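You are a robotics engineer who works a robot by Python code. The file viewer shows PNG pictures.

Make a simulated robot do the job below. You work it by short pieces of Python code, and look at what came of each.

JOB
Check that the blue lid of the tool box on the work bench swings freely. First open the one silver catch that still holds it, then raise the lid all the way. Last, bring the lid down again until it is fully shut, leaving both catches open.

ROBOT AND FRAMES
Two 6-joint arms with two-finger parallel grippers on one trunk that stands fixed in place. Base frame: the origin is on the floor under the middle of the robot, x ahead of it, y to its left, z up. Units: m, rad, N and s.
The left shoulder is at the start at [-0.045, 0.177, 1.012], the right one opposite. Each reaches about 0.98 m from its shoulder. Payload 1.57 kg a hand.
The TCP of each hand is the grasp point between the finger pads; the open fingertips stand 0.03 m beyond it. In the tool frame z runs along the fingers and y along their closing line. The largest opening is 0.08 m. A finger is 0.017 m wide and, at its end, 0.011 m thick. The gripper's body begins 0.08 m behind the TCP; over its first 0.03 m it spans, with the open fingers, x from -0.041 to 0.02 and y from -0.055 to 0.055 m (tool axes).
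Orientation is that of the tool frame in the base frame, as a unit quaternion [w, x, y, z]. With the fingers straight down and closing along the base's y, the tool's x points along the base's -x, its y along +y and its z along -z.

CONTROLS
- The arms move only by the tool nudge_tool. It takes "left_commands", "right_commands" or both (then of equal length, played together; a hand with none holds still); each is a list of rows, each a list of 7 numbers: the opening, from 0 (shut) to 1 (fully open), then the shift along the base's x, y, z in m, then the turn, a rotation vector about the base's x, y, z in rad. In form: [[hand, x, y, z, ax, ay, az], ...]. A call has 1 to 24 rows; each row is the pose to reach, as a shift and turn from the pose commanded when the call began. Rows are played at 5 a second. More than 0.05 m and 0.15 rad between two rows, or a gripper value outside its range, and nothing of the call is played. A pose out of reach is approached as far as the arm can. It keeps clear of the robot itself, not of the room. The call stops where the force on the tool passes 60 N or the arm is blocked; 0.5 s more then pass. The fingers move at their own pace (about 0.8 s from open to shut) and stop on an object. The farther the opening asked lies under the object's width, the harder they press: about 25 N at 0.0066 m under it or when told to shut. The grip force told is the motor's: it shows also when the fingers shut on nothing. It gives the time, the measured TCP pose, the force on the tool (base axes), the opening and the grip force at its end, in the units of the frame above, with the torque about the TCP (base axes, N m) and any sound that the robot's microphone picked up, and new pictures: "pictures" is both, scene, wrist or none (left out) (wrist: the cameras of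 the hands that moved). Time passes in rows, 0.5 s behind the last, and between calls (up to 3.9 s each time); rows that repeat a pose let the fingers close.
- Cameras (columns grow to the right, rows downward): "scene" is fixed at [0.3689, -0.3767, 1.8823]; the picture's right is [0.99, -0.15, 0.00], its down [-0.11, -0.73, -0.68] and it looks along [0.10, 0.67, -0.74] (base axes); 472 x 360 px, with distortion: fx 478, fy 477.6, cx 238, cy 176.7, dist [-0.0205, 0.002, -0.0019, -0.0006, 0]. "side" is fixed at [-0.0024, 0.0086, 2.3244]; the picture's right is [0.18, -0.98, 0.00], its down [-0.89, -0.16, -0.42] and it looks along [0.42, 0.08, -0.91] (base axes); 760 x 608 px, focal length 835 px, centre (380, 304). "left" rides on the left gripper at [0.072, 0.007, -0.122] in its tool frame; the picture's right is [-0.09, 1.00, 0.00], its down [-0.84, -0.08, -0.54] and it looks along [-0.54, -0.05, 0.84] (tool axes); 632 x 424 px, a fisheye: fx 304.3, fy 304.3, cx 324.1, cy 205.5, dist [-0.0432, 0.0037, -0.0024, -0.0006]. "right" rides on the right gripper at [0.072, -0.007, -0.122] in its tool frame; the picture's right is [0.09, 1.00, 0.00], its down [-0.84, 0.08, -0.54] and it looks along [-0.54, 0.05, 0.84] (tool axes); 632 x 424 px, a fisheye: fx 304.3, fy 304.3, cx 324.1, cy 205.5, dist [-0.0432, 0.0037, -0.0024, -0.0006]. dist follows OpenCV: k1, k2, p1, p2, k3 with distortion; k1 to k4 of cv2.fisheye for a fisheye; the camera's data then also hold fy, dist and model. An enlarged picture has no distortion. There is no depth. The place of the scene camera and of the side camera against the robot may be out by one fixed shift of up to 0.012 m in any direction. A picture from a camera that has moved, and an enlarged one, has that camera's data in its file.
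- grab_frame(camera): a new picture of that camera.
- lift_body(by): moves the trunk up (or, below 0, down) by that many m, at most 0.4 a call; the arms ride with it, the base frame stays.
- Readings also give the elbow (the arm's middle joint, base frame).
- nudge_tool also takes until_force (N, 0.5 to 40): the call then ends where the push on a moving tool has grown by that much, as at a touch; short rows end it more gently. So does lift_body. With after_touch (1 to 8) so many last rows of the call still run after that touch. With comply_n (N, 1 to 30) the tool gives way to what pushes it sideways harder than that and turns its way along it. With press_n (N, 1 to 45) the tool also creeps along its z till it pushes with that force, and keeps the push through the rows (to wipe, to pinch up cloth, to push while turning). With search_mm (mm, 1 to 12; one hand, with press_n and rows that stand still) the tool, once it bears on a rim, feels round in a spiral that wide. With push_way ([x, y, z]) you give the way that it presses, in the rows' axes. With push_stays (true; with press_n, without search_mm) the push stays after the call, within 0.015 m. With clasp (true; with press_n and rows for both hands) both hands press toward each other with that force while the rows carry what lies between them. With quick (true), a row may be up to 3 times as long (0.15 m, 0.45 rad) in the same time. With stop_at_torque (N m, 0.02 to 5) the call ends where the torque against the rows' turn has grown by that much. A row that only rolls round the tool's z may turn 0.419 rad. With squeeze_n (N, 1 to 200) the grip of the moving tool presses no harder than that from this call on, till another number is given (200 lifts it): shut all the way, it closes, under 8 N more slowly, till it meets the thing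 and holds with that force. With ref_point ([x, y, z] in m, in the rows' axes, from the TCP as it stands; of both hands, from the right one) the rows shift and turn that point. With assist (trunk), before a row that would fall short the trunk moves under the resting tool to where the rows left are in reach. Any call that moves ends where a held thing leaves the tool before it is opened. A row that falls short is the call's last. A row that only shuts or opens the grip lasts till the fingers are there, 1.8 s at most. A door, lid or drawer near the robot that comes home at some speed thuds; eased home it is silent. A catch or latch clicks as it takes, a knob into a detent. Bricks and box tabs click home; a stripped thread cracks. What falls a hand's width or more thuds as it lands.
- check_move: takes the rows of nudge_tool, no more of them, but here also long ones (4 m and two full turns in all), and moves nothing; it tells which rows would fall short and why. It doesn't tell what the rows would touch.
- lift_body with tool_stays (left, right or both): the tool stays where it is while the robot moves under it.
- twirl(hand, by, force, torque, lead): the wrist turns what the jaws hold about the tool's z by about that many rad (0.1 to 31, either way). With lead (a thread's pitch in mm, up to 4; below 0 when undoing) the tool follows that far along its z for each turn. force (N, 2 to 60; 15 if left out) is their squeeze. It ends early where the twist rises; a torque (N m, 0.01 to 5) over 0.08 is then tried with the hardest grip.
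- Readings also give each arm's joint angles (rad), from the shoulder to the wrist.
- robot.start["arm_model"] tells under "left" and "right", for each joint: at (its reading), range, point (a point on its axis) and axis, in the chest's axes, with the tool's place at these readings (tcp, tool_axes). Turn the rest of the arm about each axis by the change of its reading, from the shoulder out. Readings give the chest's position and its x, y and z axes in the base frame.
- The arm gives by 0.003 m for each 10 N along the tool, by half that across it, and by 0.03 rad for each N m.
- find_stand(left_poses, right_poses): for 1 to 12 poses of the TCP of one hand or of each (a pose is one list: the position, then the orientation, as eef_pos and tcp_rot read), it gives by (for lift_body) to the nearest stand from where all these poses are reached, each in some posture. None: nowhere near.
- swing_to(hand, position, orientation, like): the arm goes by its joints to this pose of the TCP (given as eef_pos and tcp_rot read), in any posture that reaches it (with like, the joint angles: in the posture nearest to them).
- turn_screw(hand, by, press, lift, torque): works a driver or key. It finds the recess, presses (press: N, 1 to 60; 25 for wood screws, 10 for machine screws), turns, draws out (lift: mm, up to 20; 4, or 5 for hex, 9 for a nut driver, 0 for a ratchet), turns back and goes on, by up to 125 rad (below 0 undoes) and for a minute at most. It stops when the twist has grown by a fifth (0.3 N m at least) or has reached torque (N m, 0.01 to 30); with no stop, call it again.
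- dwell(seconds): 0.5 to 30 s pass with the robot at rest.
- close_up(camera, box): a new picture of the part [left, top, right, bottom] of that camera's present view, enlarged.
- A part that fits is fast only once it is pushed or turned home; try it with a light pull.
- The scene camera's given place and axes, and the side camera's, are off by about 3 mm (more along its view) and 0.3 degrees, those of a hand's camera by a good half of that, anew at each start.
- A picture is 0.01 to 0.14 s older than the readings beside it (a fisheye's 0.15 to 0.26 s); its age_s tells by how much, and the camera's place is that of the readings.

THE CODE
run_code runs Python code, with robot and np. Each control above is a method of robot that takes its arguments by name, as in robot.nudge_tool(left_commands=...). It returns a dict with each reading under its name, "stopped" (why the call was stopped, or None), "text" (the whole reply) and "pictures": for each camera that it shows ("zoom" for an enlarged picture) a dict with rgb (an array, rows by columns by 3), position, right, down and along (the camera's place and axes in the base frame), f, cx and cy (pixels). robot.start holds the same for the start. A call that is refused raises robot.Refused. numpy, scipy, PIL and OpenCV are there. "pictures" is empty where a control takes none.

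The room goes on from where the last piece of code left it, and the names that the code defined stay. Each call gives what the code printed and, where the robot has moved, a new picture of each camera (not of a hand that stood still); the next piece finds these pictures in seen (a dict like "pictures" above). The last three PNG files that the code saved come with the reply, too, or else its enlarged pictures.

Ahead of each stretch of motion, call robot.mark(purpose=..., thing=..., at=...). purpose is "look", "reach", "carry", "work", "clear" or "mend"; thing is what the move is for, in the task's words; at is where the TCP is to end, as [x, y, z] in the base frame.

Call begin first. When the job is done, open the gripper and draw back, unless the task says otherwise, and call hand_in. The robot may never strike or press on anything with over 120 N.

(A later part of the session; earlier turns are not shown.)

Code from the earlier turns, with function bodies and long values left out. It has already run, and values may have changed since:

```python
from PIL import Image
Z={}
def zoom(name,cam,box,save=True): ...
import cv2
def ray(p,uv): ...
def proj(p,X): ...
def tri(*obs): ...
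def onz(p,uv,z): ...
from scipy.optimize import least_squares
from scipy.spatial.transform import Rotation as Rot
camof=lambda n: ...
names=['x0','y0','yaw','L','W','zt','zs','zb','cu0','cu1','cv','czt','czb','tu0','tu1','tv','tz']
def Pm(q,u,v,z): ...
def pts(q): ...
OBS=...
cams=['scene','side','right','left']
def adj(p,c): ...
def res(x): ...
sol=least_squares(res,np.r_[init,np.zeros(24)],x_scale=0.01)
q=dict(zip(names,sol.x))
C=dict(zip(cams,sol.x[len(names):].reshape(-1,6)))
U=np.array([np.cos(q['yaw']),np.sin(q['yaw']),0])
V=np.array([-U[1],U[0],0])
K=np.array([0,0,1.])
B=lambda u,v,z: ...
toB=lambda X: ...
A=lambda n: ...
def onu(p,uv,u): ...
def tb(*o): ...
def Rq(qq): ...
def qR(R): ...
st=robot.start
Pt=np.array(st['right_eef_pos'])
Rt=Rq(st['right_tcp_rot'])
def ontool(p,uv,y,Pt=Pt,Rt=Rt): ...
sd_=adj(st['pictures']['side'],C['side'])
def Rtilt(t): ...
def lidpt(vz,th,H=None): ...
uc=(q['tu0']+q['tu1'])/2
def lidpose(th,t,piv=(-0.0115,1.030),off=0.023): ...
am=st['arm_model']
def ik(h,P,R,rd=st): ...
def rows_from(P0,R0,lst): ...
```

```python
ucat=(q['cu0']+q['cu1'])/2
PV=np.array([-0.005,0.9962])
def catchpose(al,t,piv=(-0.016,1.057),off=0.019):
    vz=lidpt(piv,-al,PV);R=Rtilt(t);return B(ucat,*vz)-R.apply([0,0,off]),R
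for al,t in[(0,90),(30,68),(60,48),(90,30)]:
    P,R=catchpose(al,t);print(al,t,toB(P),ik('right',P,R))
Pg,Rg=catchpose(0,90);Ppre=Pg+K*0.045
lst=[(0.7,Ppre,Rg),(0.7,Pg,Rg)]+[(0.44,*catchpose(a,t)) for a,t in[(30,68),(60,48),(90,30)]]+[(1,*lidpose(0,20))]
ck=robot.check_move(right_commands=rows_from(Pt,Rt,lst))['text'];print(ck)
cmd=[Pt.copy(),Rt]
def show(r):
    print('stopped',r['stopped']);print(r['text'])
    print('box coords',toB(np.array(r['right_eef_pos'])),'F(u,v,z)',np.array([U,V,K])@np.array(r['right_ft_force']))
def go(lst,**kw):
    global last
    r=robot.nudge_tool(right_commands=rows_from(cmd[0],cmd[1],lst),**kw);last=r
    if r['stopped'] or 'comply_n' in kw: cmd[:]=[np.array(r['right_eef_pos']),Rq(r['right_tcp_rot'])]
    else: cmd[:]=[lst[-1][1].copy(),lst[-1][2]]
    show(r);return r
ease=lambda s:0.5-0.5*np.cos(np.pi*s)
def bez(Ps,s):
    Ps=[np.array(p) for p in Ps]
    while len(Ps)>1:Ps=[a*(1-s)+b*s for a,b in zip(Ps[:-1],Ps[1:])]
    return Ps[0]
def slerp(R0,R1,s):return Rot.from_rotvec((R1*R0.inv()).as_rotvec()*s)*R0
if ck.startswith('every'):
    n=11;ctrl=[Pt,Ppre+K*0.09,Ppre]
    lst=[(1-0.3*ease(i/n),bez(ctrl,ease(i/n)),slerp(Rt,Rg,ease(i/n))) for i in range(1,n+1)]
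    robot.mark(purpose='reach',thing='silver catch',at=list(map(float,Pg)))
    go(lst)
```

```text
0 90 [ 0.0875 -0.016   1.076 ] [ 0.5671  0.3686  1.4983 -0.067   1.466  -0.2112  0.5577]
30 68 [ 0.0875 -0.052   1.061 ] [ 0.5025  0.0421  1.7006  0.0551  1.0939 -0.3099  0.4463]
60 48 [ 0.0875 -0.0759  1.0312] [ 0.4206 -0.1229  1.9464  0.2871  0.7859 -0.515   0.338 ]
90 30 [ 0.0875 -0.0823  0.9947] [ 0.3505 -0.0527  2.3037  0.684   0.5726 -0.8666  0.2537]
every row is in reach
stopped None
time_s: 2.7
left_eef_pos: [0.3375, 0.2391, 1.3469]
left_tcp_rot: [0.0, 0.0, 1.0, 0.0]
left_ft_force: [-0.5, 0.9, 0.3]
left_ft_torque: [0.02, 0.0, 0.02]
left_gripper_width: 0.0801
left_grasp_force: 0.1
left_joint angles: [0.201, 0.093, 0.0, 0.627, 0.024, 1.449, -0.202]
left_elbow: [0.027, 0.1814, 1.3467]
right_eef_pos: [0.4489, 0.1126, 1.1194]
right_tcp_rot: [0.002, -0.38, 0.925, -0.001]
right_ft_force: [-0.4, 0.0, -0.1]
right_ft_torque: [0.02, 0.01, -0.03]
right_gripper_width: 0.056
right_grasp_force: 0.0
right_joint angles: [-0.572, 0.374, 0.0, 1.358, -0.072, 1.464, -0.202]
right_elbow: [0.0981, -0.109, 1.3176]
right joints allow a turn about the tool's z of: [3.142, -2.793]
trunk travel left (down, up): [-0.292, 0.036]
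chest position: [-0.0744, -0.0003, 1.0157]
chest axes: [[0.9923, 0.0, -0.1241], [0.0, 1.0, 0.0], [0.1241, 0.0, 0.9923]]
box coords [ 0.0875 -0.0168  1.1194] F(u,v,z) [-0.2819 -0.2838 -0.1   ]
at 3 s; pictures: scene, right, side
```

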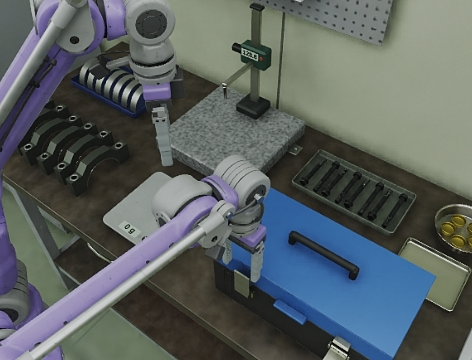

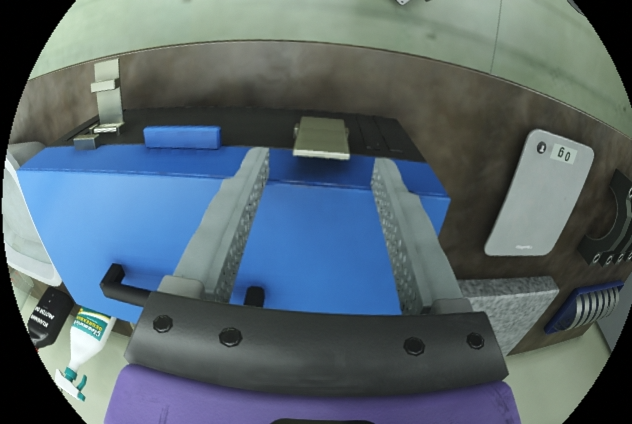

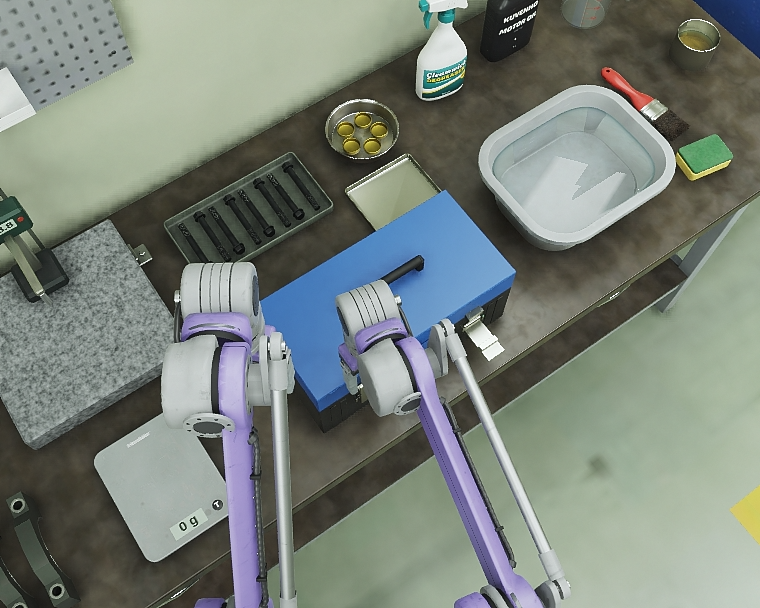

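```python
zoom('r2','right',[255,90,395,200],save=False)
zoom('r3','right',[130,95,240,185],save=False)
zoom('d2','side',[445,295,525,370])
def overlay(n,P,p=None):
    p=p or Z[n];im=Z[n]['rgb'].copy()
    for k,X in P.items():
        u,v=proj(p,X)[0]
        if 0<=u<im.shape[1] and 0<=v<im.shape[0]:
            cv2.circle(im,(int(round(u)),int(round(v))),2,(255,0,0),-1);print(n,k,round(u,1),round(v,1))
    Image.fromarray(im).save(n+'_o.png')
overlay('r2',pts(q));overlay('r3',pts(q))
```

```text
r2 {'position': array([0.4017, 0.0586, 1.2422]), 'right': array([-0.7647,  0.6445, -0.0017]), 'down': array([0.5407, 0.643 , 0.5424]), 'along': array([ 0.3506,  0.4139, -0.8401]), 'f': np.float64(1269.5), 'cx': np.float64(311.5), 'cy': np.float64(588.1), 'age_s': np.float64(0.235)} (632, 632, 3)
r3 {'position': array([0.4017, 0.0586, 1.2422]), 'right': array([-0.7647,  0.6445, -0.0017]), 'down': array([0.5407, 0.643 , 0.5424]), 'along': array([ 0.3506,  0.4139, -0.8401]), 'f': np.float64(1197.9), 'cx': np.float64(973.5), 'cy': np.float64(634.6), 'age_s': np.float64(0.235)} (632, 632, 3)
d2 {'position': array([-0.0024,  0.0086,  2.3244]), 'right': array([ 0.1796, -0.9837,  0.    ]), 'down': array([-0.8917, -0.1628, -0.4223]), 'along': array([ 0.4154,  0.0758, -0.9065]), 'f': np.float64(6771.0), 'cx': np.float64(-471.2), 'cy': np.float64(73.0), 'age_s': np.float64(0.021)} (608, 760, 3)
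r2 FLb 630.9 199.0
r2 cTL 423.5 360.7
r2 cTR 184.8 340.7
r2 cBL 395.6 209.8
r2 cBR 218.0 193.9
r3 tBL 539.6 390.2
r3 tBR 157.7 358.3
r3 tFL 529.8 303.8
r3 tFR 131.8 269.3
at 3 s; pictures: d2.png, r2_o.png, r3_o.png
```

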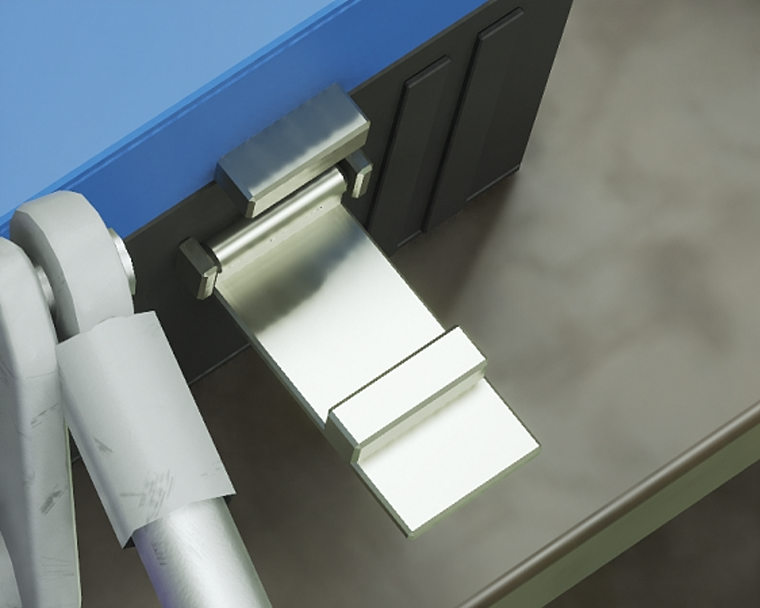

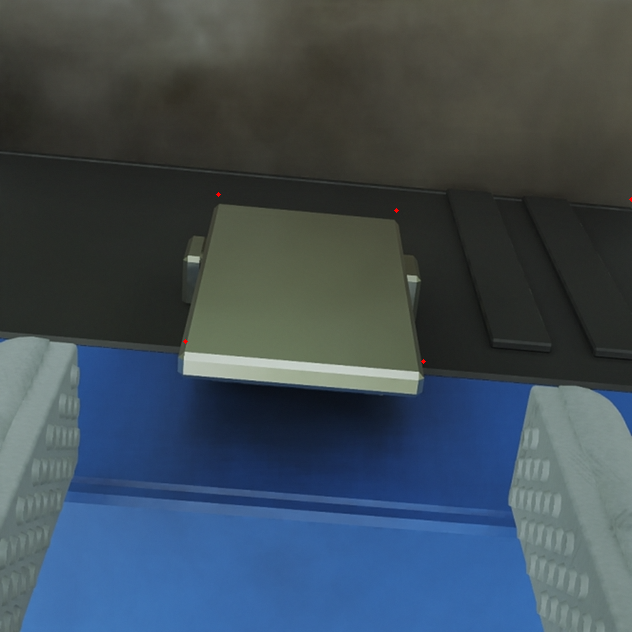

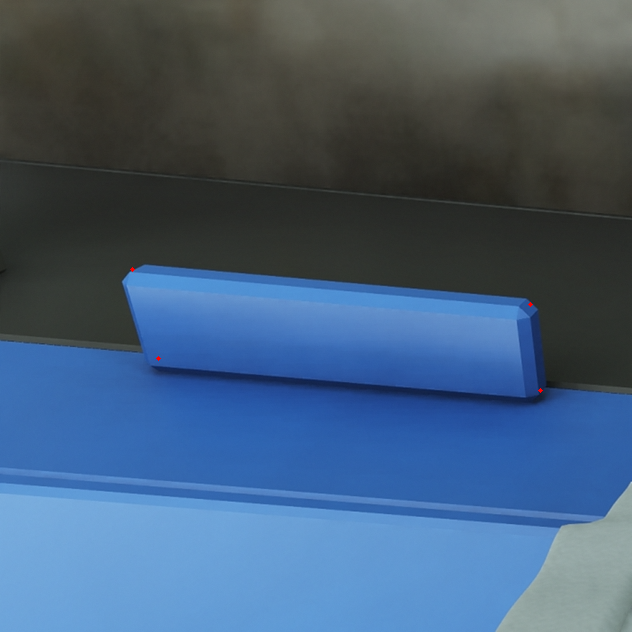

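```python
def adj(p,c):
    M=np.stack([p['right'],p['down'],p['along']],1)
    R=Rot.from_rotvec(M@c[3:]).as_matrix()
    p2=dict(p);p2['position']=np.array(p['position'])+M@c[:3]
    for k in('right','down','along'):p2[k]=R@np.array(p[k])
    return p2
Z['r_full']=seen['right']
OBS+=[('r2','cTL',420,372),('r2','cTR',184,352),('r2','cBL',396,220),('r2','cBR',218,204),
('r3','tBL',534,399),('r3','tBR',150,366),('r3','tFL',527,311),('r3','tFR',127,279),('r_full','FL',449,197),('r_full','FLs',426,163),('r_full','FLb',398,120),('r_full','FR',16,169),('d2','FRb',520,169)]
sol=least_squares(res,np.r_[sol.x[:len(names)],np.zeros(24)],x_scale=0.01)
q_old=q;q=dict(zip(names,sol.x));C=dict(zip(cams,sol.x[len(names):].reshape(-1,6)))
sd=np.sqrt(np.diag(np.linalg.inv(sol.jac.T@sol.jac)))
for n,s_ in zip(names,sd):print(n,round(q[n],4),round(s_,4),round(q[n]-q_old[n],4))
print(C,np.abs(sol.fun).max())
U=np.array([np.cos(q['yaw']),np.sin(q['yaw']),0]);V=np.array([-U[1],U[0],0]);O=np.array([q['x0'],q['y0'],0])
print('open tip L',tb(('d2',(411,534)),('r_open',(246,119))))
print('open tip R',tb(('d2',(541,447)),('r_open',(138,202))))
print('pin L',tb(('d2',(212,256)),('r_open',(438,348)),('s_open',(208,232))))
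print('pin R',tb(('d2',(341,179)),('r_open',(334,413)),('s_open',(330,308))))
print('brk L top/bot',tb(('d2',(205,275)),('r_open',(442,337)),('s_open',(187,224))),tb(('d2',(203,299)),('r_open',(442,306)),('s_open',(181,250))))
print('tab top face FL',tb(('r3',(517,319)),('s_tab',(99,108))),'FR',tb(('r3',(129,286)),('s_tab',(348,273))))
print('tab front bottom L',tb(('r3',(523,298)),('s_tab',(88,126))),'R',tb(('r3',(145,264)),('s_tab',(344,294))))
print(toB(cmd[0]))
```

```text
x0 0.3998 0.0009 0.0006
y0 0.1884 0.0009 0.0019
yaw -0.7891 0.0023 -0.0003
L 0.3974 0.0013 -0.0002
W 0.1992 0.0009 -0.0
zt 1.08 0.0017 0.0005
zs 1.0252 0.0019 0.0006
zb 0.9038 0.0022 0.0014
cu0 0.0699 0.0004 -0.0002
cu1 0.1047 0.0005 -0.0003
cv -0.0171 0.0005 0.0001
czt 1.0682 0.002 0.0001
czb 0.9931 0.0022 0.0006
tu0 0.1649 0.0006 -0.0001
tu1 0.2332 0.0009 -0.0
tv -0.0161 0.0003 -0.0
tz 1.0341 0.0018 0.0009
{'scene': array([ 0.0028, -0.0068, -0.0041,  0.0035, -0.0005,  0.0039]), 'side': array([-0.0076, -0.0072,  0.0027,  0.005 ,  0.0012,  0.0039]), 'right': array([ 0.0019, -0.0004,  0.0008, -0.0018, -0.0014, -0.0036]), 'left': array([ 0.0004, -0.    , -0.0006, -0.0014,  0.0016,  0.0022])} 2.2245919437077606
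open tip L (array([ 0.2943, -0.0762,  0.9838]), [0.0001, 0.0001])
open tip R (array([ 0.3278, -0.0772,  0.9878]), [0.0, 0.0])
pin L (array([ 0.2943, -0.005 ,  0.998 ]), [0.0006, 0.0007, 0.0004])
pin R (array([ 0.3272, -0.0058,  0.9988]), [0.0007, 0.0003, 0.0009])
brk L top/bot (array([ 0.2895, -0.0086,  1.0019]), [0.001, 0.0008, 0.0002]) (array([ 0.2901, -0.0086,  0.9879]), [0.0007, 0.0006, 0.0003])
tab top face FL (array([ 0.1666, -0.0147,  1.0341]), [0.0001, 0.0001]) FR (array([ 0.2317, -0.0156,  1.0363]), [0.0003, 0.0003])
tab front bottom L (array([ 0.1663, -0.0178,  1.0306]), [0.0003, 0.0003]) R (array([ 0.2323, -0.0173,  1.0296]), [0.0002, 0.0002])
[ 0.0885 -0.0177  1.121 ]
at 3 s; pictures: none, as the robot has not moved
```

```python
ucat=(q['cu0']+q['cu1'])/2;uc=(q['tu0']+q['tu1'])/2
PV=np.array([-0.005,0.996])
def catchpose(al,t,piv=(-0.0155,1.058),off=0.019):
    vz=lidpt(piv,-al,PV);R=Rtilt(t);return B(ucat,*vz)-R.apply([0,0,off]),R
Pg,Rg=catchpose(0,90);P0=cmd[0].copy()
robot.mark(purpose='reach',thing='silver catch',at=list(map(float,Pg)))
lst=[(0.7-0.1*ease(i/4),P0+(Pg-P0)*ease(i/4),Rg) for i in range(1,5)]+[(0,Pg,Rg)]
go(lst,squeeze_n=25)
```

```text
stopped None
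time_s: 5.0
left_eef_pos: [0.3373, 0.2387, 1.347]
left_tcp_rot: [0.0, 0.0, 1.0, 0.0]
left_ft_force: [0.3, -0.6, 0.0]
left_ft_torque: [0.01, 0.01, -0.02]
left_gripper_width: 0.0801
left_grasp_force: 0.1
left_joint angles: [0.201, 0.093, 0.0, 0.627, 0.024, 1.449, -0.202]
left_elbow: [0.027, 0.1814, 1.3467]
right_eef_pos: [0.4505, 0.1146, 1.0763]
right_tcp_rot: [0.0, -0.381, 0.924, -0.002]
right_ft_force: [-0.8, -3.1, -0.2]
right_ft_torque: [-0.07, 0.04, 0.01]
right_gripper_width: 0.0359
right_grasp_force: 24.7
right_joint angles: [-0.572, 0.374, 0.0, 1.492, -0.072, 1.468, -0.206]
right_elbow: [0.0999, -0.1098, 1.3155]
right joints allow a turn about the tool's z of: [3.142, -2.793]
trunk travel left (down, up): [-0.292, 0.036]
chest position: [-0.0745, -0.0006, 1.0157]
chest axes: [[0.9923, 0.0, -0.124], [0.0, 1.0, 0.0003], [0.124, -0.0003, 0.9923]]
box coords [ 0.0881 -0.016   1.0763] F(u,v,z) [ 1.6365 -2.7517 -0.2   ]
at 5 s; pictures: scene, right, side
```

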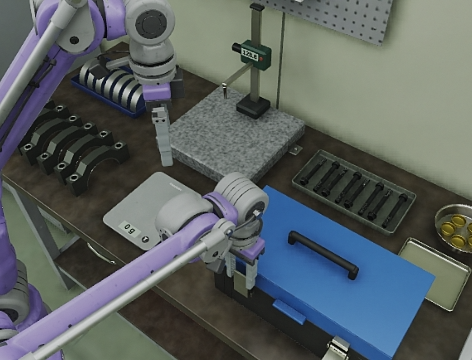

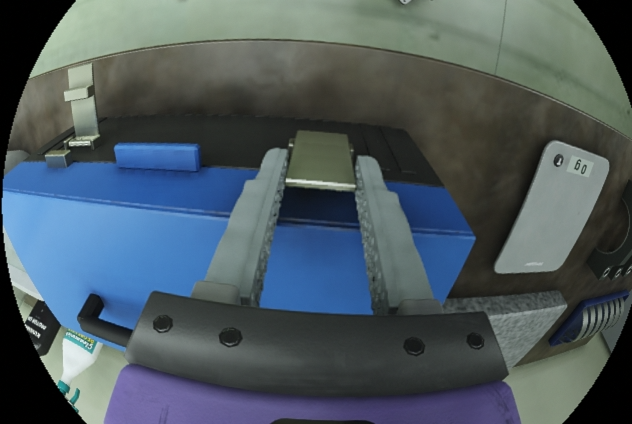

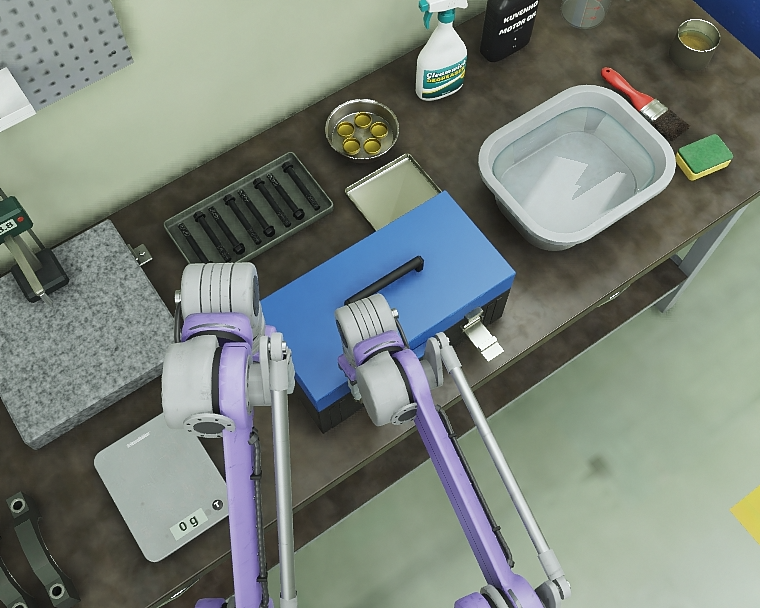

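```python
tc=lambda a:90-a*(1-a/90*0.33)
robot.mark(purpose='work',thing='silver catch',at=list(map(float,catchpose(90,tc(90))[0])))
lst=[(0,*catchpose(a,tc(a))) for a in(2,5,9,14,19,25,30)]
go(lst,until_force=30)
```

```text
stopped None
time_s: 7.2
left_eef_pos: [0.3375, 0.239, 1.3468]
left_tcp_rot: [0.0, 0.0, 1.0, 0.0]
left_ft_force: [0.4, -0.2, -0.1]
left_ft_torque: [0.02, 0.05, 0.03]
left_gripper_width: 0.0801
left_grasp_force: 0.1
left_joint angles: [0.201, 0.093, 0.0, 0.627, 0.024, 1.449, -0.202]
left_elbow: [0.027, 0.1814, 1.3467]
right_eef_pos: [0.423, 0.0884, 1.0627]
right_tcp_rot: [0.219, -0.37, 0.898, 0.09]
right_ft_force: [2.2, 1.0, 3.6]
right_ft_torque: [0.33, -0.09, 0.13]
right_gripper_width: 0.0359
right_grasp_force: 25.3
right_joint angles: [-0.49, -0.003, 0.0, 1.731, 0.096, 1.004, -0.34]
right_elbow: [-0.0039, -0.1792, 1.3539]
right joints allow a turn about the tool's z of: [3.316, -2.618]
trunk travel left (down, up): [-0.292, 0.036]
chest position: [-0.0744, -0.0004, 1.0157]
chest axes: [[0.9923, 0.0, -0.1241], [0.0, 1.0, 0.0001], [0.1241, -0.0001, 0.9923]]
box coords [ 0.0874 -0.054   1.0627] F(u,v,z) [0.8402 2.2659 3.6   ]
at 7 s; pictures: scene, right, side
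```

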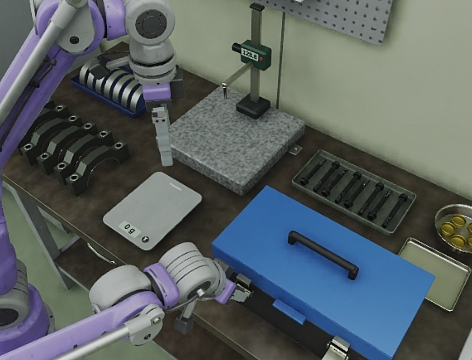

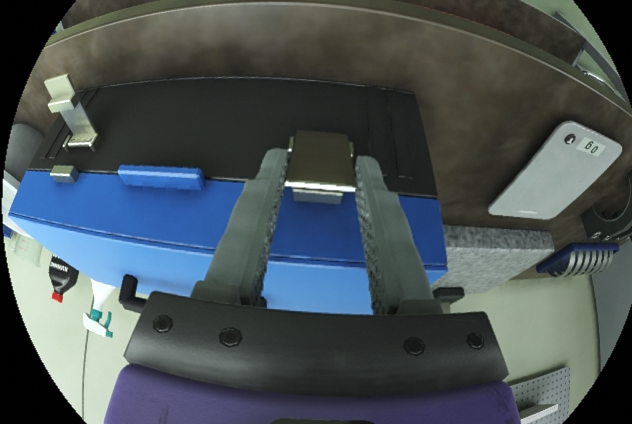

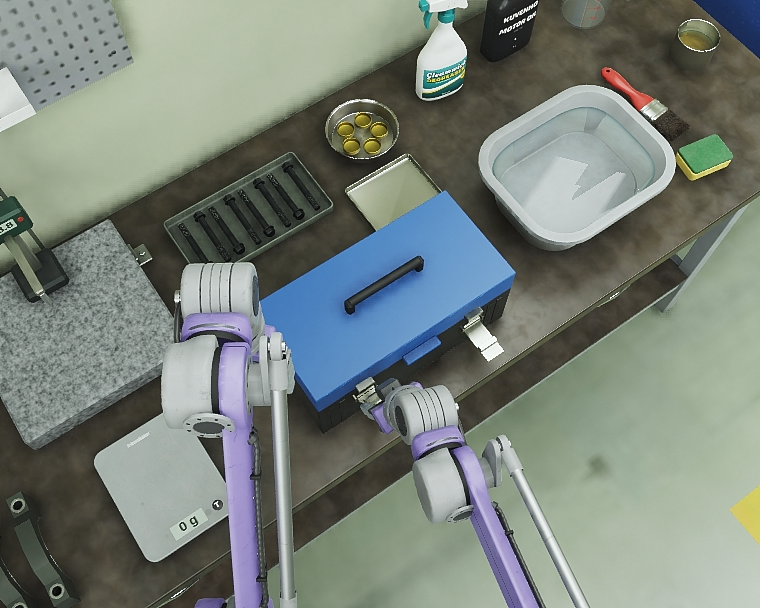

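```python
lst=[(0,*catchpose(a,tc(a))) for a in(35,42,50,58,66,74,81,86,89)]
go(lst,squeeze_n=10)
```

```text
stopped None
time_s: 9.2
left_eef_pos: [0.3371, 0.2396, 1.347]
left_tcp_rot: [0.0, 0.0, 1.0, 0.0]
left_ft_force: [-0.8, 0.5, 0.3]
left_ft_torque: [-0.01, 0.0, 0.0]
left_gripper_width: 0.0801
left_grasp_force: 0.1
left_joint angles: [0.201, 0.093, 0.0, 0.625, 0.024, 1.449, -0.202]
left_elbow: [0.027, 0.1814, 1.3467]
right_eef_pos: [0.4017, 0.0667, 0.9962]
right_tcp_rot: [0.464, -0.33, 0.799, 0.193]
right_ft_force: [-1.6, 1.3, -0.7]
right_ft_torque: [0.01, -0.04, -0.14]
right_gripper_width: 0.0359
right_grasp_force: 10.2
right_joint angles: [-0.351, -0.054, 0.0, 2.304, 0.696, 0.569, -0.876]
right_elbow: [-0.0201, -0.1829, 1.3544]
right joints allow a turn about the tool's z of: [3.84, -2.094]
trunk travel left (down, up): [-0.292, 0.036]
chest position: [-0.0747, 0.0, 1.0157]
chest axes: [[0.9923, 0.0, -0.1238], [0.0, 1.0, -0.0003], [0.1238, 0.0003, 0.9923]]
box coords [ 0.0877 -0.0844  0.9962] F(u,v,z) [-2.0498 -0.2197 -0.7   ]
at 9 s; pictures: scene, right, side
```

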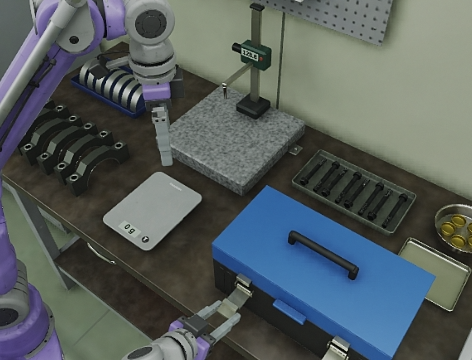

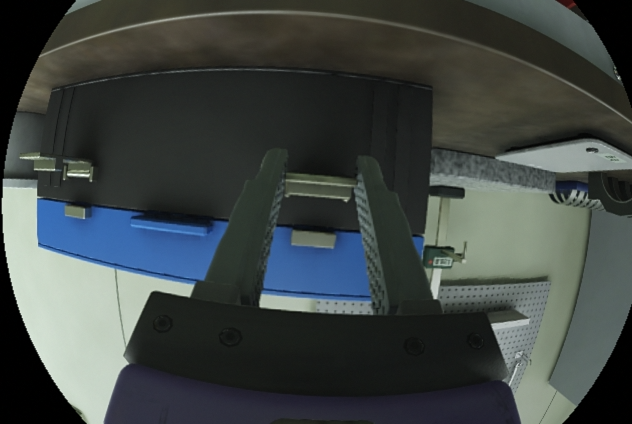

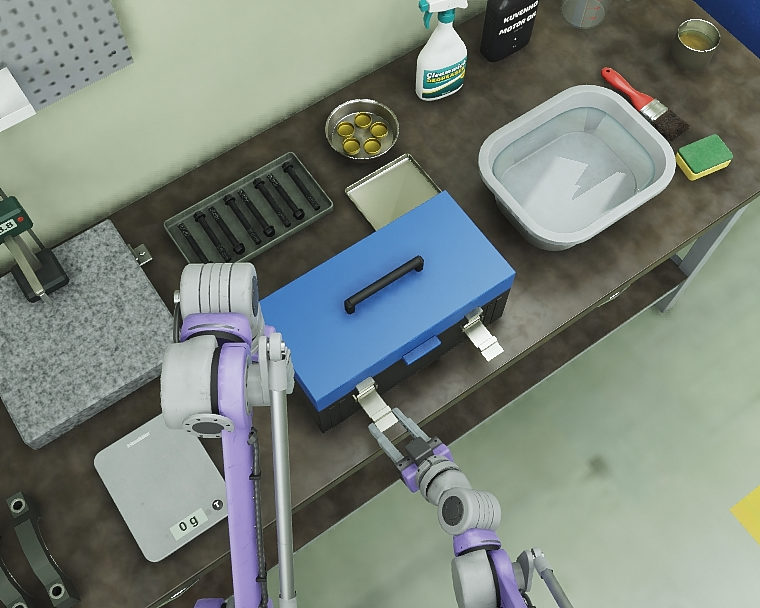

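```python
H=np.array([q['W']+0.003,q['zs']])
PIV=(-0.0125,1.031);OFF=0.023
def lidpose(th,t,piv=None,off=None):
    vz=lidpt(PIV if piv is None else piv,th);R=Rtilt(t);return B(uc,*vz)-R.apply([0,0,OFF if off is None else off]),R
P0,R0=cmd[0].copy(),cmd[1]
Pg,Rg=lidpose(0,12)
ctrl=[P0,P0+K*0.06-V*0.005,Pg-V*0.06+K*0.015,Pg-Rg.apply([0,0,0.05]),Pg]
n=12
path=[(min(1,0.65+0.12*i),bez(ctrl,ease(i/n)),slerp(R0,Rg,ease(i/n))) for i in range(1,n+1)]
for g,P,R in path:print(round(g,2),toB(P+R.apply([0.0085,0,0.03])))
ck=robot.check_move(right_commands=rows_from(P0,R0,path))['text'];print(ck)
```

```text
0.77 [ 0.0875 -0.0621  0.9778]
0.89 [ 0.09   -0.0628  0.9886]
1 [ 0.099  -0.0638  1.0023]
1 [ 0.1165 -0.0645  1.0148]
1 [ 0.1402 -0.0641  1.0236]
1 [ 0.1641 -0.0612  1.0279]
1 [ 0.1826 -0.0548  1.0287]
1 [ 0.1934 -0.0446  1.0275]
1 [ 0.1978 -0.0322  1.0254]
1 [ 0.1989 -0.0198  1.0233]
1 [ 0.199  -0.0108  1.0218]
1 [ 0.199  -0.0074  1.0212]
every row is in reach
at 9 s; pictures: scene, side
```

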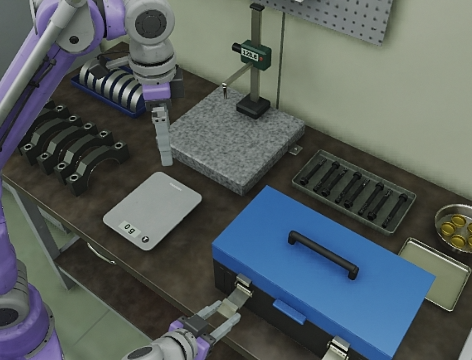

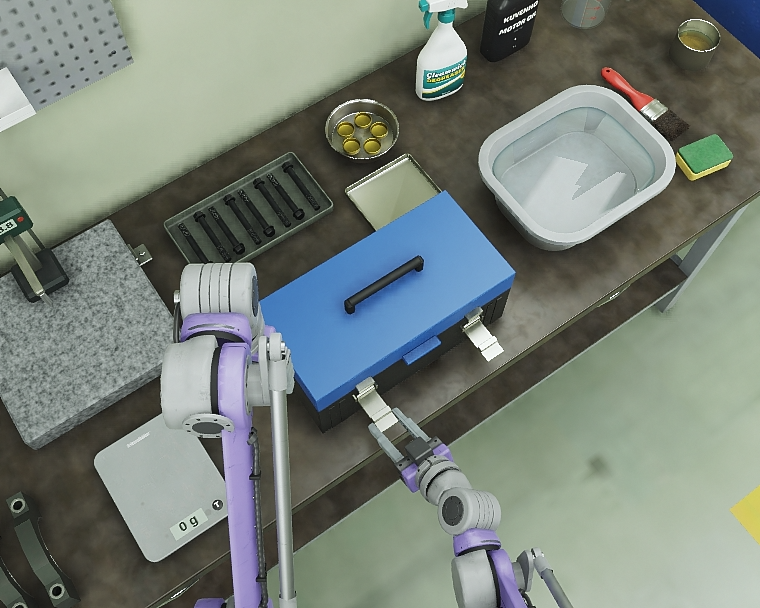

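```python
robot.mark(purpose='clear',thing='silver catch',at=list(map(float,P0)))
r=robot.nudge_tool(right_commands=[[0.62,0,0,0,0,0,0]]);print(r['stopped'],r['right_gripper_width'])
if r['right_gripper_width']>0.043:
    robot.mark(purpose='reach',thing='blue lid',at=list(map(float,Pg)))
    go(path)
    zoom('r4','right',[220,110,420,240])
    zoom('s4','scene',[255,285,325,340])
    zoom('d4','side',[385,325,465,390])
```

```text
None 0.0498
stopped None
time_s: 12.6
left_eef_pos: [0.3373, 0.2392, 1.3469]
left_tcp_rot: [0.0, 0.0, 1.0, 0.0]
left_ft_force: [-0.3, 0.7, -0.3]
left_ft_torque: [0.01, -0.01, 0.02]
left_gripper_width: 0.0801
left_grasp_force: 0.0
left_joint angles: [0.201, 0.093, 0.0, 0.627, 0.024, 1.449, -0.202]
left_elbow: [0.027, 0.1814, 1.3467]
right_eef_pos: [0.517, 0.0227, 1.0341]
right_tcp_rot: [0.581, -0.298, 0.718, 0.24]
right_ft_force: [-0.2, -0.4, 0.3]
right_ft_torque: [0.02, 0.01, 0.02]
right_gripper_width: 0.0796
right_grasp_force: 0.0
right_joint angles: [-0.12, 0.201, 0.0, 2.323, 1.37, 0.658, -1.501]
right_elbow: [0.0645, -0.1669, 1.3362]
right joints allow a turn about the tool's z of: [4.363, -1.396]
trunk travel left (down, up): [-0.292, 0.036]
chest position: [-0.0745, -0.0003, 1.0157]
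chest axes: [[0.9923, 0.0, -0.124], [0.0, 1.0, 0.0], [0.124, 0.0, 0.9923]]
box coords [ 0.2002 -0.0335  1.0341] F(u,v,z) [ 0.143  -0.4237  0.3   ]
r4 {'position': array([ 0.4244, -0.0759,  0.9903]), 'right': array([-0.716 ,  0.6919, -0.0931]), 'down': array([-0.308 , -0.1934,  0.9315]), 'along': array([0.6265, 0.6957, 0.3516]), 'f': np.float64(885.1), 'cx': np.float64(330.0), 'cy': np.float64(414.5), 'age_s': np.float64(0.223)} (632, 632, 3)
s4 {'position': array([ 0.3689, -0.3767,  1.8823]), 'right': array([ 0.9894, -0.1451,  0.    ]), 'down': array([-0.1069, -0.7292, -0.6759]), 'along': array([ 0.0981,  0.6687, -0.737 ]), 'f': np.float64(3066.3), 'cx': np.float64(-99.2), 'cy': np.float64(-696.9), 'age_s': np.float64(0.047)} (357, 472, 3)
d4 {'position': array([-0.0024,  0.0086,  2.3244]), 'right': array([ 0.1796, -0.9837,  0.    ]), 'down': array([-0.8917, -0.1628, -0.4223]), 'along': array([ 0.4154,  0.0758, -0.9065]), 'f': np.float64(7812.6), 'cx': np.float64(-40.9), 'cy': np.float64(-196.4), 'age_s': np.float64(0.042)} (608, 760, 3)
at 13 s; pictures: scene, right, side, r4.png, s4.png, d4.png
```

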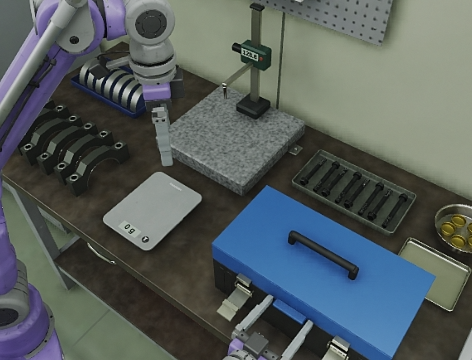

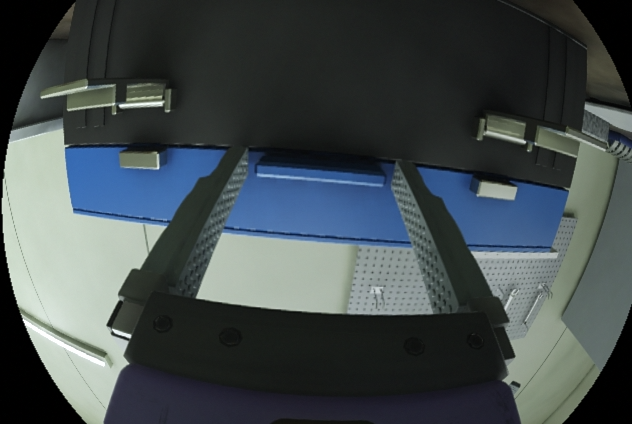

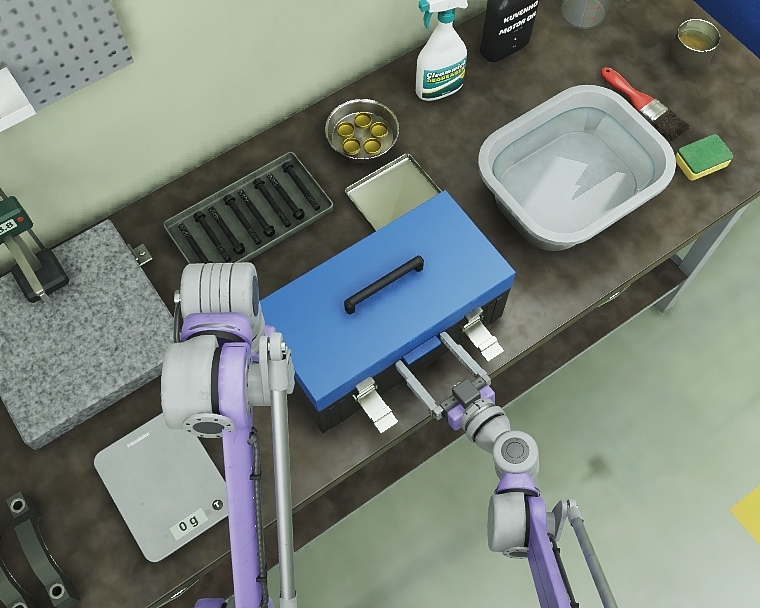

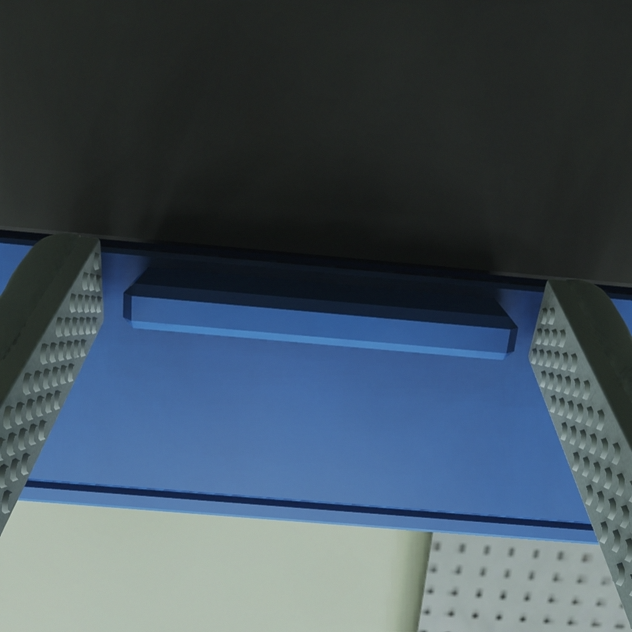

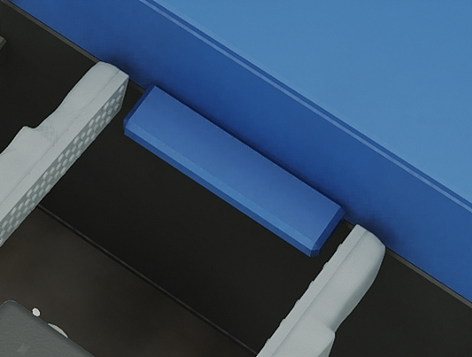

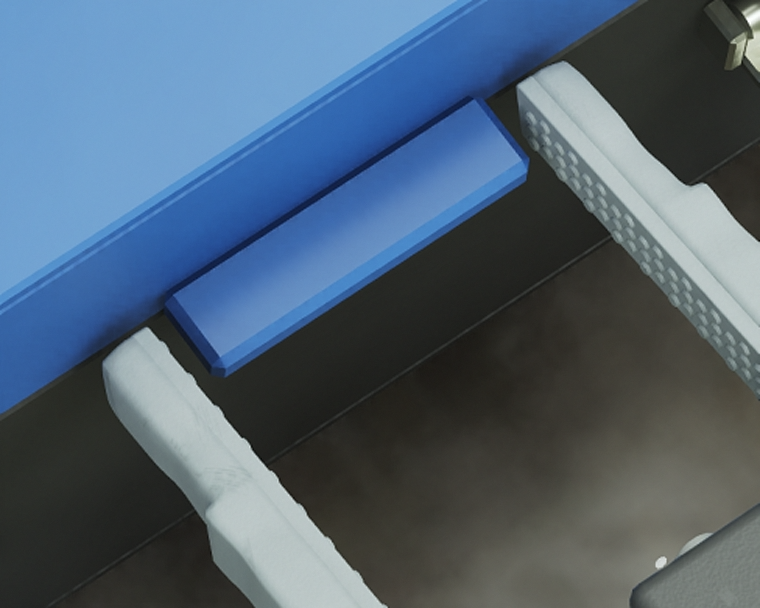

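```python
def totool(Xb,r=None):
    r=r or last
    return Rq(r['right_tcp_rot']).inv().apply(B(*Xb)-np.array(r['right_eef_pos']))
for n,o in dict(tipL_up=[('r4',(529,357)),('s4',(129,77)),('d4',(148,327))],tipR_up=[('r4',(103,322)),('s4',(356,224)),('d4',(517,86))],
  tabFL_up=[('r4',(507,352)),('s4',(125,125)),('d4',(224,368))],tabFR_up=[('r4',(132,321)),('s4',(311,250)),('d4',(528,171))],
  tabFL_lo=[('r4',(510,328)),('s4',(125,134)),('d4',(225,377))],tabFR_lo=[('r4',(131,296)),('s4',(310,257)),('d4',(527,180))]).items():
    X,e=tb(*o);print(n,X,e,'tool',totool(X))
```

```text
tipL_up [ 0.1568 -0.0042  1.0367] [0.0001, 0.0002, 0.0002] tool [-0.0088  0.0432  0.0283]
tipR_up [ 0.2381 -0.0043  1.0371] [0.0006, 0.0005, 0.0002] tool [-0.009  -0.038   0.0278]
tabFL_up [ 0.1642 -0.0167  1.0327] [0.0003, 0.0006, 0.0005] tool [-0.0023  0.0359  0.0169]
tabFR_up [ 0.2308 -0.0173  1.0329] [0.0002, 0.0003, 0.0003] tool [-0.0021 -0.0307  0.0161]
tabFL_lo [ 0.1646 -0.017   1.0282] [0.0002, 0.0004, 0.0003] tool [0.0022 0.0356 0.0176]
tabFR_lo [ 0.231  -0.0173  1.0284] [0.0002, 0.0004, 0.0002] tool [ 0.0022 -0.0308  0.017 ]
at 13 s; pictures: none, as the robot has not moved
```

```python
r=go([(0,Pg,Rg)],squeeze_n=15)
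if 0.064<r['right_gripper_width']<0.074:
    robot.mark(purpose='work',thing='blue lid',at=list(map(float,lidpose(100,12)[0])))
    r=go([(0,*lidpose(a,12)) for a in(1,3,6.5,11,16,22,28,34,39,43,45)])
    zoom('r5','right',[220,110,420,240])
    zoom('s5','scene',[205,110,472,360])
    zoom('d5','side',[235,150,545,420])
```

```text
stopped None
time_s: 13.6
left_eef_pos: [0.3374, 0.2391, 1.3469]
left_tcp_rot: [0.0, 0.0, 1.0, 0.0]
left_ft_force: [-0.5, -0.4, -0.3]
left_mean force: [-0.13, 0.11, -0.15]
left_ft_torque: [0.02, -0.02, 0.04]
left_gripper_width: 0.0801
left_grasp_force: 0.0
left_joint angles: [0.201, 0.093, 0.0, 0.627, 0.024, 1.449, -0.202]
left_elbow: [0.027, 0.1814, 1.3467]
right_eef_pos: [0.5171, 0.0227, 1.0341]
right_tcp_rot: [0.581, -0.297, 0.719, 0.24]
right_ft_force: [0.1, 0.2, 0.9]
right_mean force: [-0.25, 0.11, 0.15]
right_ft_torque: [0.09, -0.03, -0.03]
right_gripper_width: 0.0697
right_grasp_force: 14.9
right_joint angles: [-0.12, 0.201, 0.0, 2.323, 1.37, 0.656, -1.501]
right_elbow: [0.0645, -0.1669, 1.3362]
right joints allow a turn about the tool's z of: [4.363, -1.396]
trunk travel left (down, up): [-0.292, 0.036]
chest position: [-0.0745, -0.0003, 1.0157]
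chest axes: [[0.9923, 0.0, -0.124], [0.0, 1.0, 0.0], [0.124, 0.0, 0.9923]]
box coords [ 0.2003 -0.0335  1.0341] F(u,v,z) [-0.0715  0.2119  0.9   ]
stopped None
time_s: 16.2
left_eef_pos: [0.3372, 0.2393, 1.3469]
left_tcp_rot: [0.0, 0.0, 1.0, 0.0]
left_ft_force: [0.2, 0.3, -0.3]
left_ft_torque: [0.01, 0.01, 0.0]
left_gripper_width: 0.0801
left_grasp_force: 0.1
left_joint angles: [0.201, 0.093, 0.0, 0.627, 0.024, 1.449, -0.202]
left_elbow: [0.027, 0.1814, 1.3467]
right_eef_pos: [0.5625, 0.071, 1.184]
right_tcp_rot: [0.581, -0.295, 0.72, 0.238]
right_ft_force: [-2.4, -0.8, -0.4]
right_ft_torque: [-0.12, 0.22, -0.06]
right_gripper_width: 0.0697
right_grasp_force: 14.9
right_joint angles: [-0.222, 0.075, 0.0, 1.787, 1.335, 0.557, -1.457]
right_elbow: [0.0193, -0.1688, 1.3491]
right joints allow a turn about the tool's z of: [4.363, -1.396]
trunk travel left (down, up): [-0.292, 0.036]
chest position: [-0.0746, -0.0002, 1.0157]
chest axes: [[0.9923, 0.0, -0.1239], [0.0, 1.0, -0.0001], [0.1239, 0.0001, 0.9923]]
box coords [0.198  0.0328 1.184 ] F(u,v,z) [-1.123  -2.2669 -0.4   ]
r5 {'position': array([ 0.4718, -0.028 ,  1.1405]), 'right': array([-0.7148,  0.6936, -0.0893]), 'down': array([-0.3045, -0.1937,  0.9326]), 'along': array([0.6296, 0.6938, 0.3496]), 'f': np.float64(885.1), 'cx': np.float64(330.0), 'cy': np.float64(414.5), 'age_s': np.float64(0.227)} (632, 632, 3)
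s5 {'position': array([ 0.3689, -0.3767,  1.8823]), 'right': array([ 0.9894, -0.1451,  0.    ]), 'down': array([-0.1069, -0.7292, -0.6759]), 'along': array([ 0.0981,  0.6687, -0.737 ]), 'f': np.float64(676.0), 'cx': np.float64(124.0), 'cy': np.float64(94.5), 'age_s': np.float64(0.051)} (357, 472, 3)
d5 {'position': array([-0.0024,  0.0086,  2.3244]), 'right': array([ 0.1796, -0.9837,  0.    ]), 'down': array([-0.8917, -0.1628, -0.4223]), 'along': array([ 0.4154,  0.0758, -0.9065]), 'f': np.float64(1880.8), 'cx': np.float64(357.5), 'cy': np.float64(346.8), 'age_s': np.float64(0.046)} (608, 760, 3)
at 16 s; pictures: scene, right, side, r5.png, s5.png, d5.png
```

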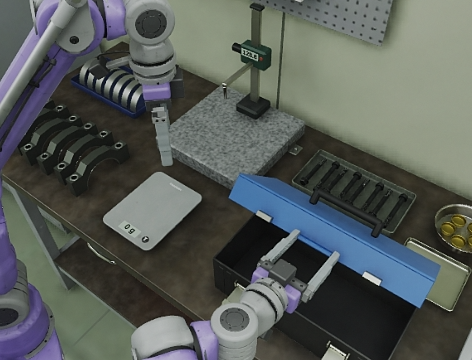

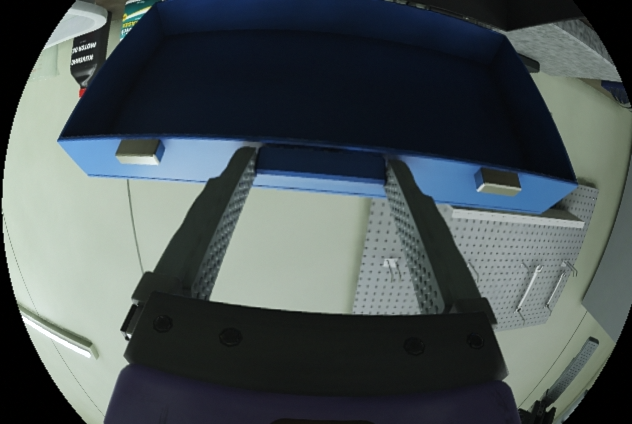

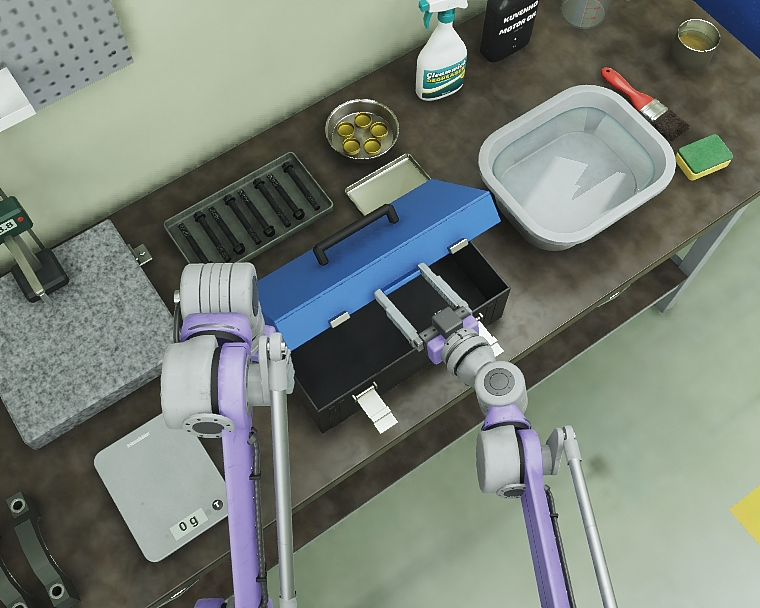

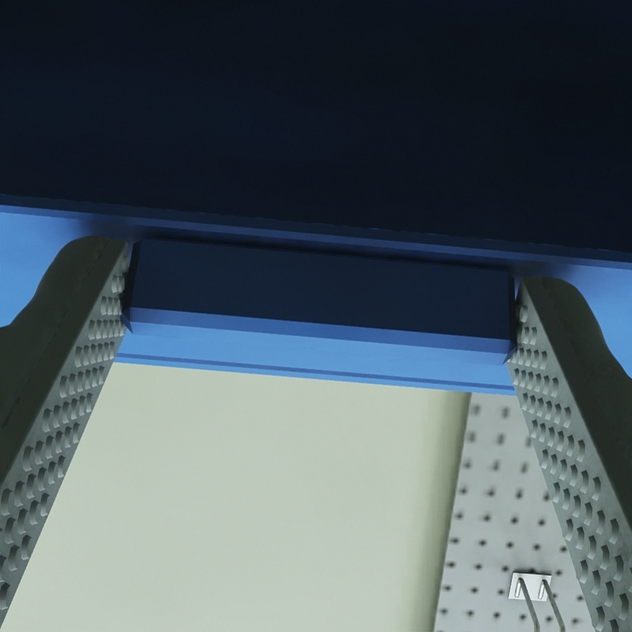

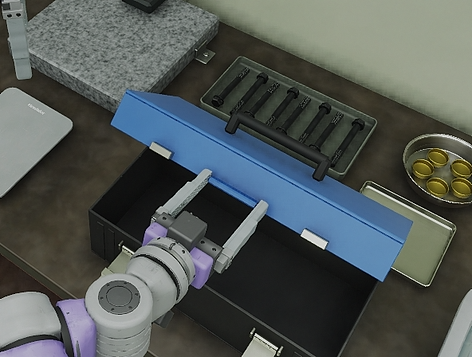

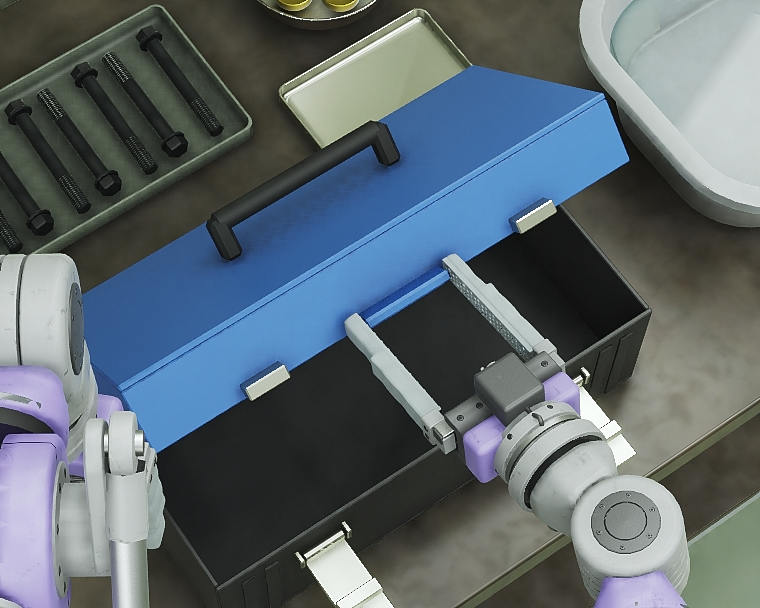

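```python
zoom('s6','scene',[280,215,350,275]);zoom('d6','side',[365,250,445,315])
Z['r5f']=seen['right']
L_,W_=q['L'],q['W']
LP=dict(FL=(0,0,q['zt']),FR=(L_,0,q['zt']),BL=(0,W_,q['zt']),BR=(L_,W_,q['zt']),FLs=(0,0,q['zs']),FRs=(L_,0,q['zs']),tLlo=(0.1646,-0.017,1.0282),tRlo=(0.231,-0.0173,1.0284))
LO=[('s5','FL',126,91),('s5','FR',403,242),('s5','FLs',111,124),('s5','FRs',382,281),('s5','BL',178,97),('s5','BR',412,221),
('d5','FL',119,387),('d5','FR',604,94),('d5','FRs',629,160),('d5','FLs',157,452),('d5','BR',473,65),
('r5f','FLs',579,183),('r5f','FRs',57,140),('r5','tLlo',506,352),('r5','tRlo',132,320)]
def lres(x,LO,Hfix=None):
    o=[]
    for n,k,u,v in LO:
        a=LP[k];X=B(a[0],*lidpt(a[1:],x[0],x[1:3] if Hfix is None else Hfix));p=A(n)
        o+=list((proj(p,X)[0]-[u,v])/np.hypot(1,0.0006*p['f']/np.linalg.norm(X-p['position'])))
    return np.array(o)
s2=least_squares(lres,[45,H[0],H[1]],args=(LO,),x_scale=[1,.003,.003]);print(s2.x,H,np.sqrt(np.diag(np.linalg.inv(s2.jac.T@s2.jac))),np.round(s2.fun,1))
for vz in [(-0.0172,1.0267),(-0.0172,1.0345),(0,1.0267),(0,1.0345),(0,q['zs']),PIV]:
    print(vz,totool([uc,*lidpt(vz,s2.x[0],s2.x[1:])]))
print('base FRs, FLs predicted',proj(A('d5'),B(L_,0,q['zs'])),proj(A('d5'),B(0,0,q['zs'])))
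```

```text
s6 {'position': array([ 0.3689, -0.3767,  1.8823]), 'right': array([ 0.9894, -0.1451,  0.    ]), 'down': array([-0.1069, -0.7292, -0.6759]), 'along': array([ 0.0981,  0.6687, -0.737 ]), 'f': np.float64(2825.9), 'cx': np.float64(-220.6), 'cy': np.float64(-227.1), 'age_s': np.float64(0.051)} (357, 472, 3)
d6 {'position': array([-0.0024,  0.0086,  2.3244]), 'right': array([ 0.1796, -0.9837,  0.    ]), 'down': array([-0.8917, -0.1628, -0.4223]), 'along': array([ 0.4154,  0.0758, -0.9065]), 'f': np.float64(7812.6), 'cx': np.float64(146.2), 'cy': np.float64(505.1), 'age_s': np.float64(0.046)} (608, 760, 3)
[44.6095  0.2022  1.0239] [0.2022 1.0252] [0.2417 0.001  0.0006] [ 1.3 -0.5  2.8 -0.6  0.   1.5  1.4  1.2  0.4  0.8  1.2  0.6  1.9 -1.
 -0.2 -1.6  1.1 -0.5  1.3  0.9  0.5 -0.4 -0.8  2.  -0.7  1.3  0.8 -1.7
 -0.7 -1.2]
(-0.0172, 1.0267) [ 0.0007 -0.001   0.0157]
(-0.0172, 1.0345) [-0.0059 -0.001   0.0199]
(0, 1.0267) [ 0.0099 -0.0009  0.0302]
(0, 1.0345) [ 0.0033 -0.0009  0.0344]
(0, np.float64(1.0252014432354954)) [ 0.0112 -0.0009  0.0294]
(-0.0125, 1.031) [-0.0004 -0.001   0.022 ]
base FRs, FLs predicted [[653.9142 308.6028]] [[221.3391 589.8004]]
at 16 s; pictures: s6.png, d6.png
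```

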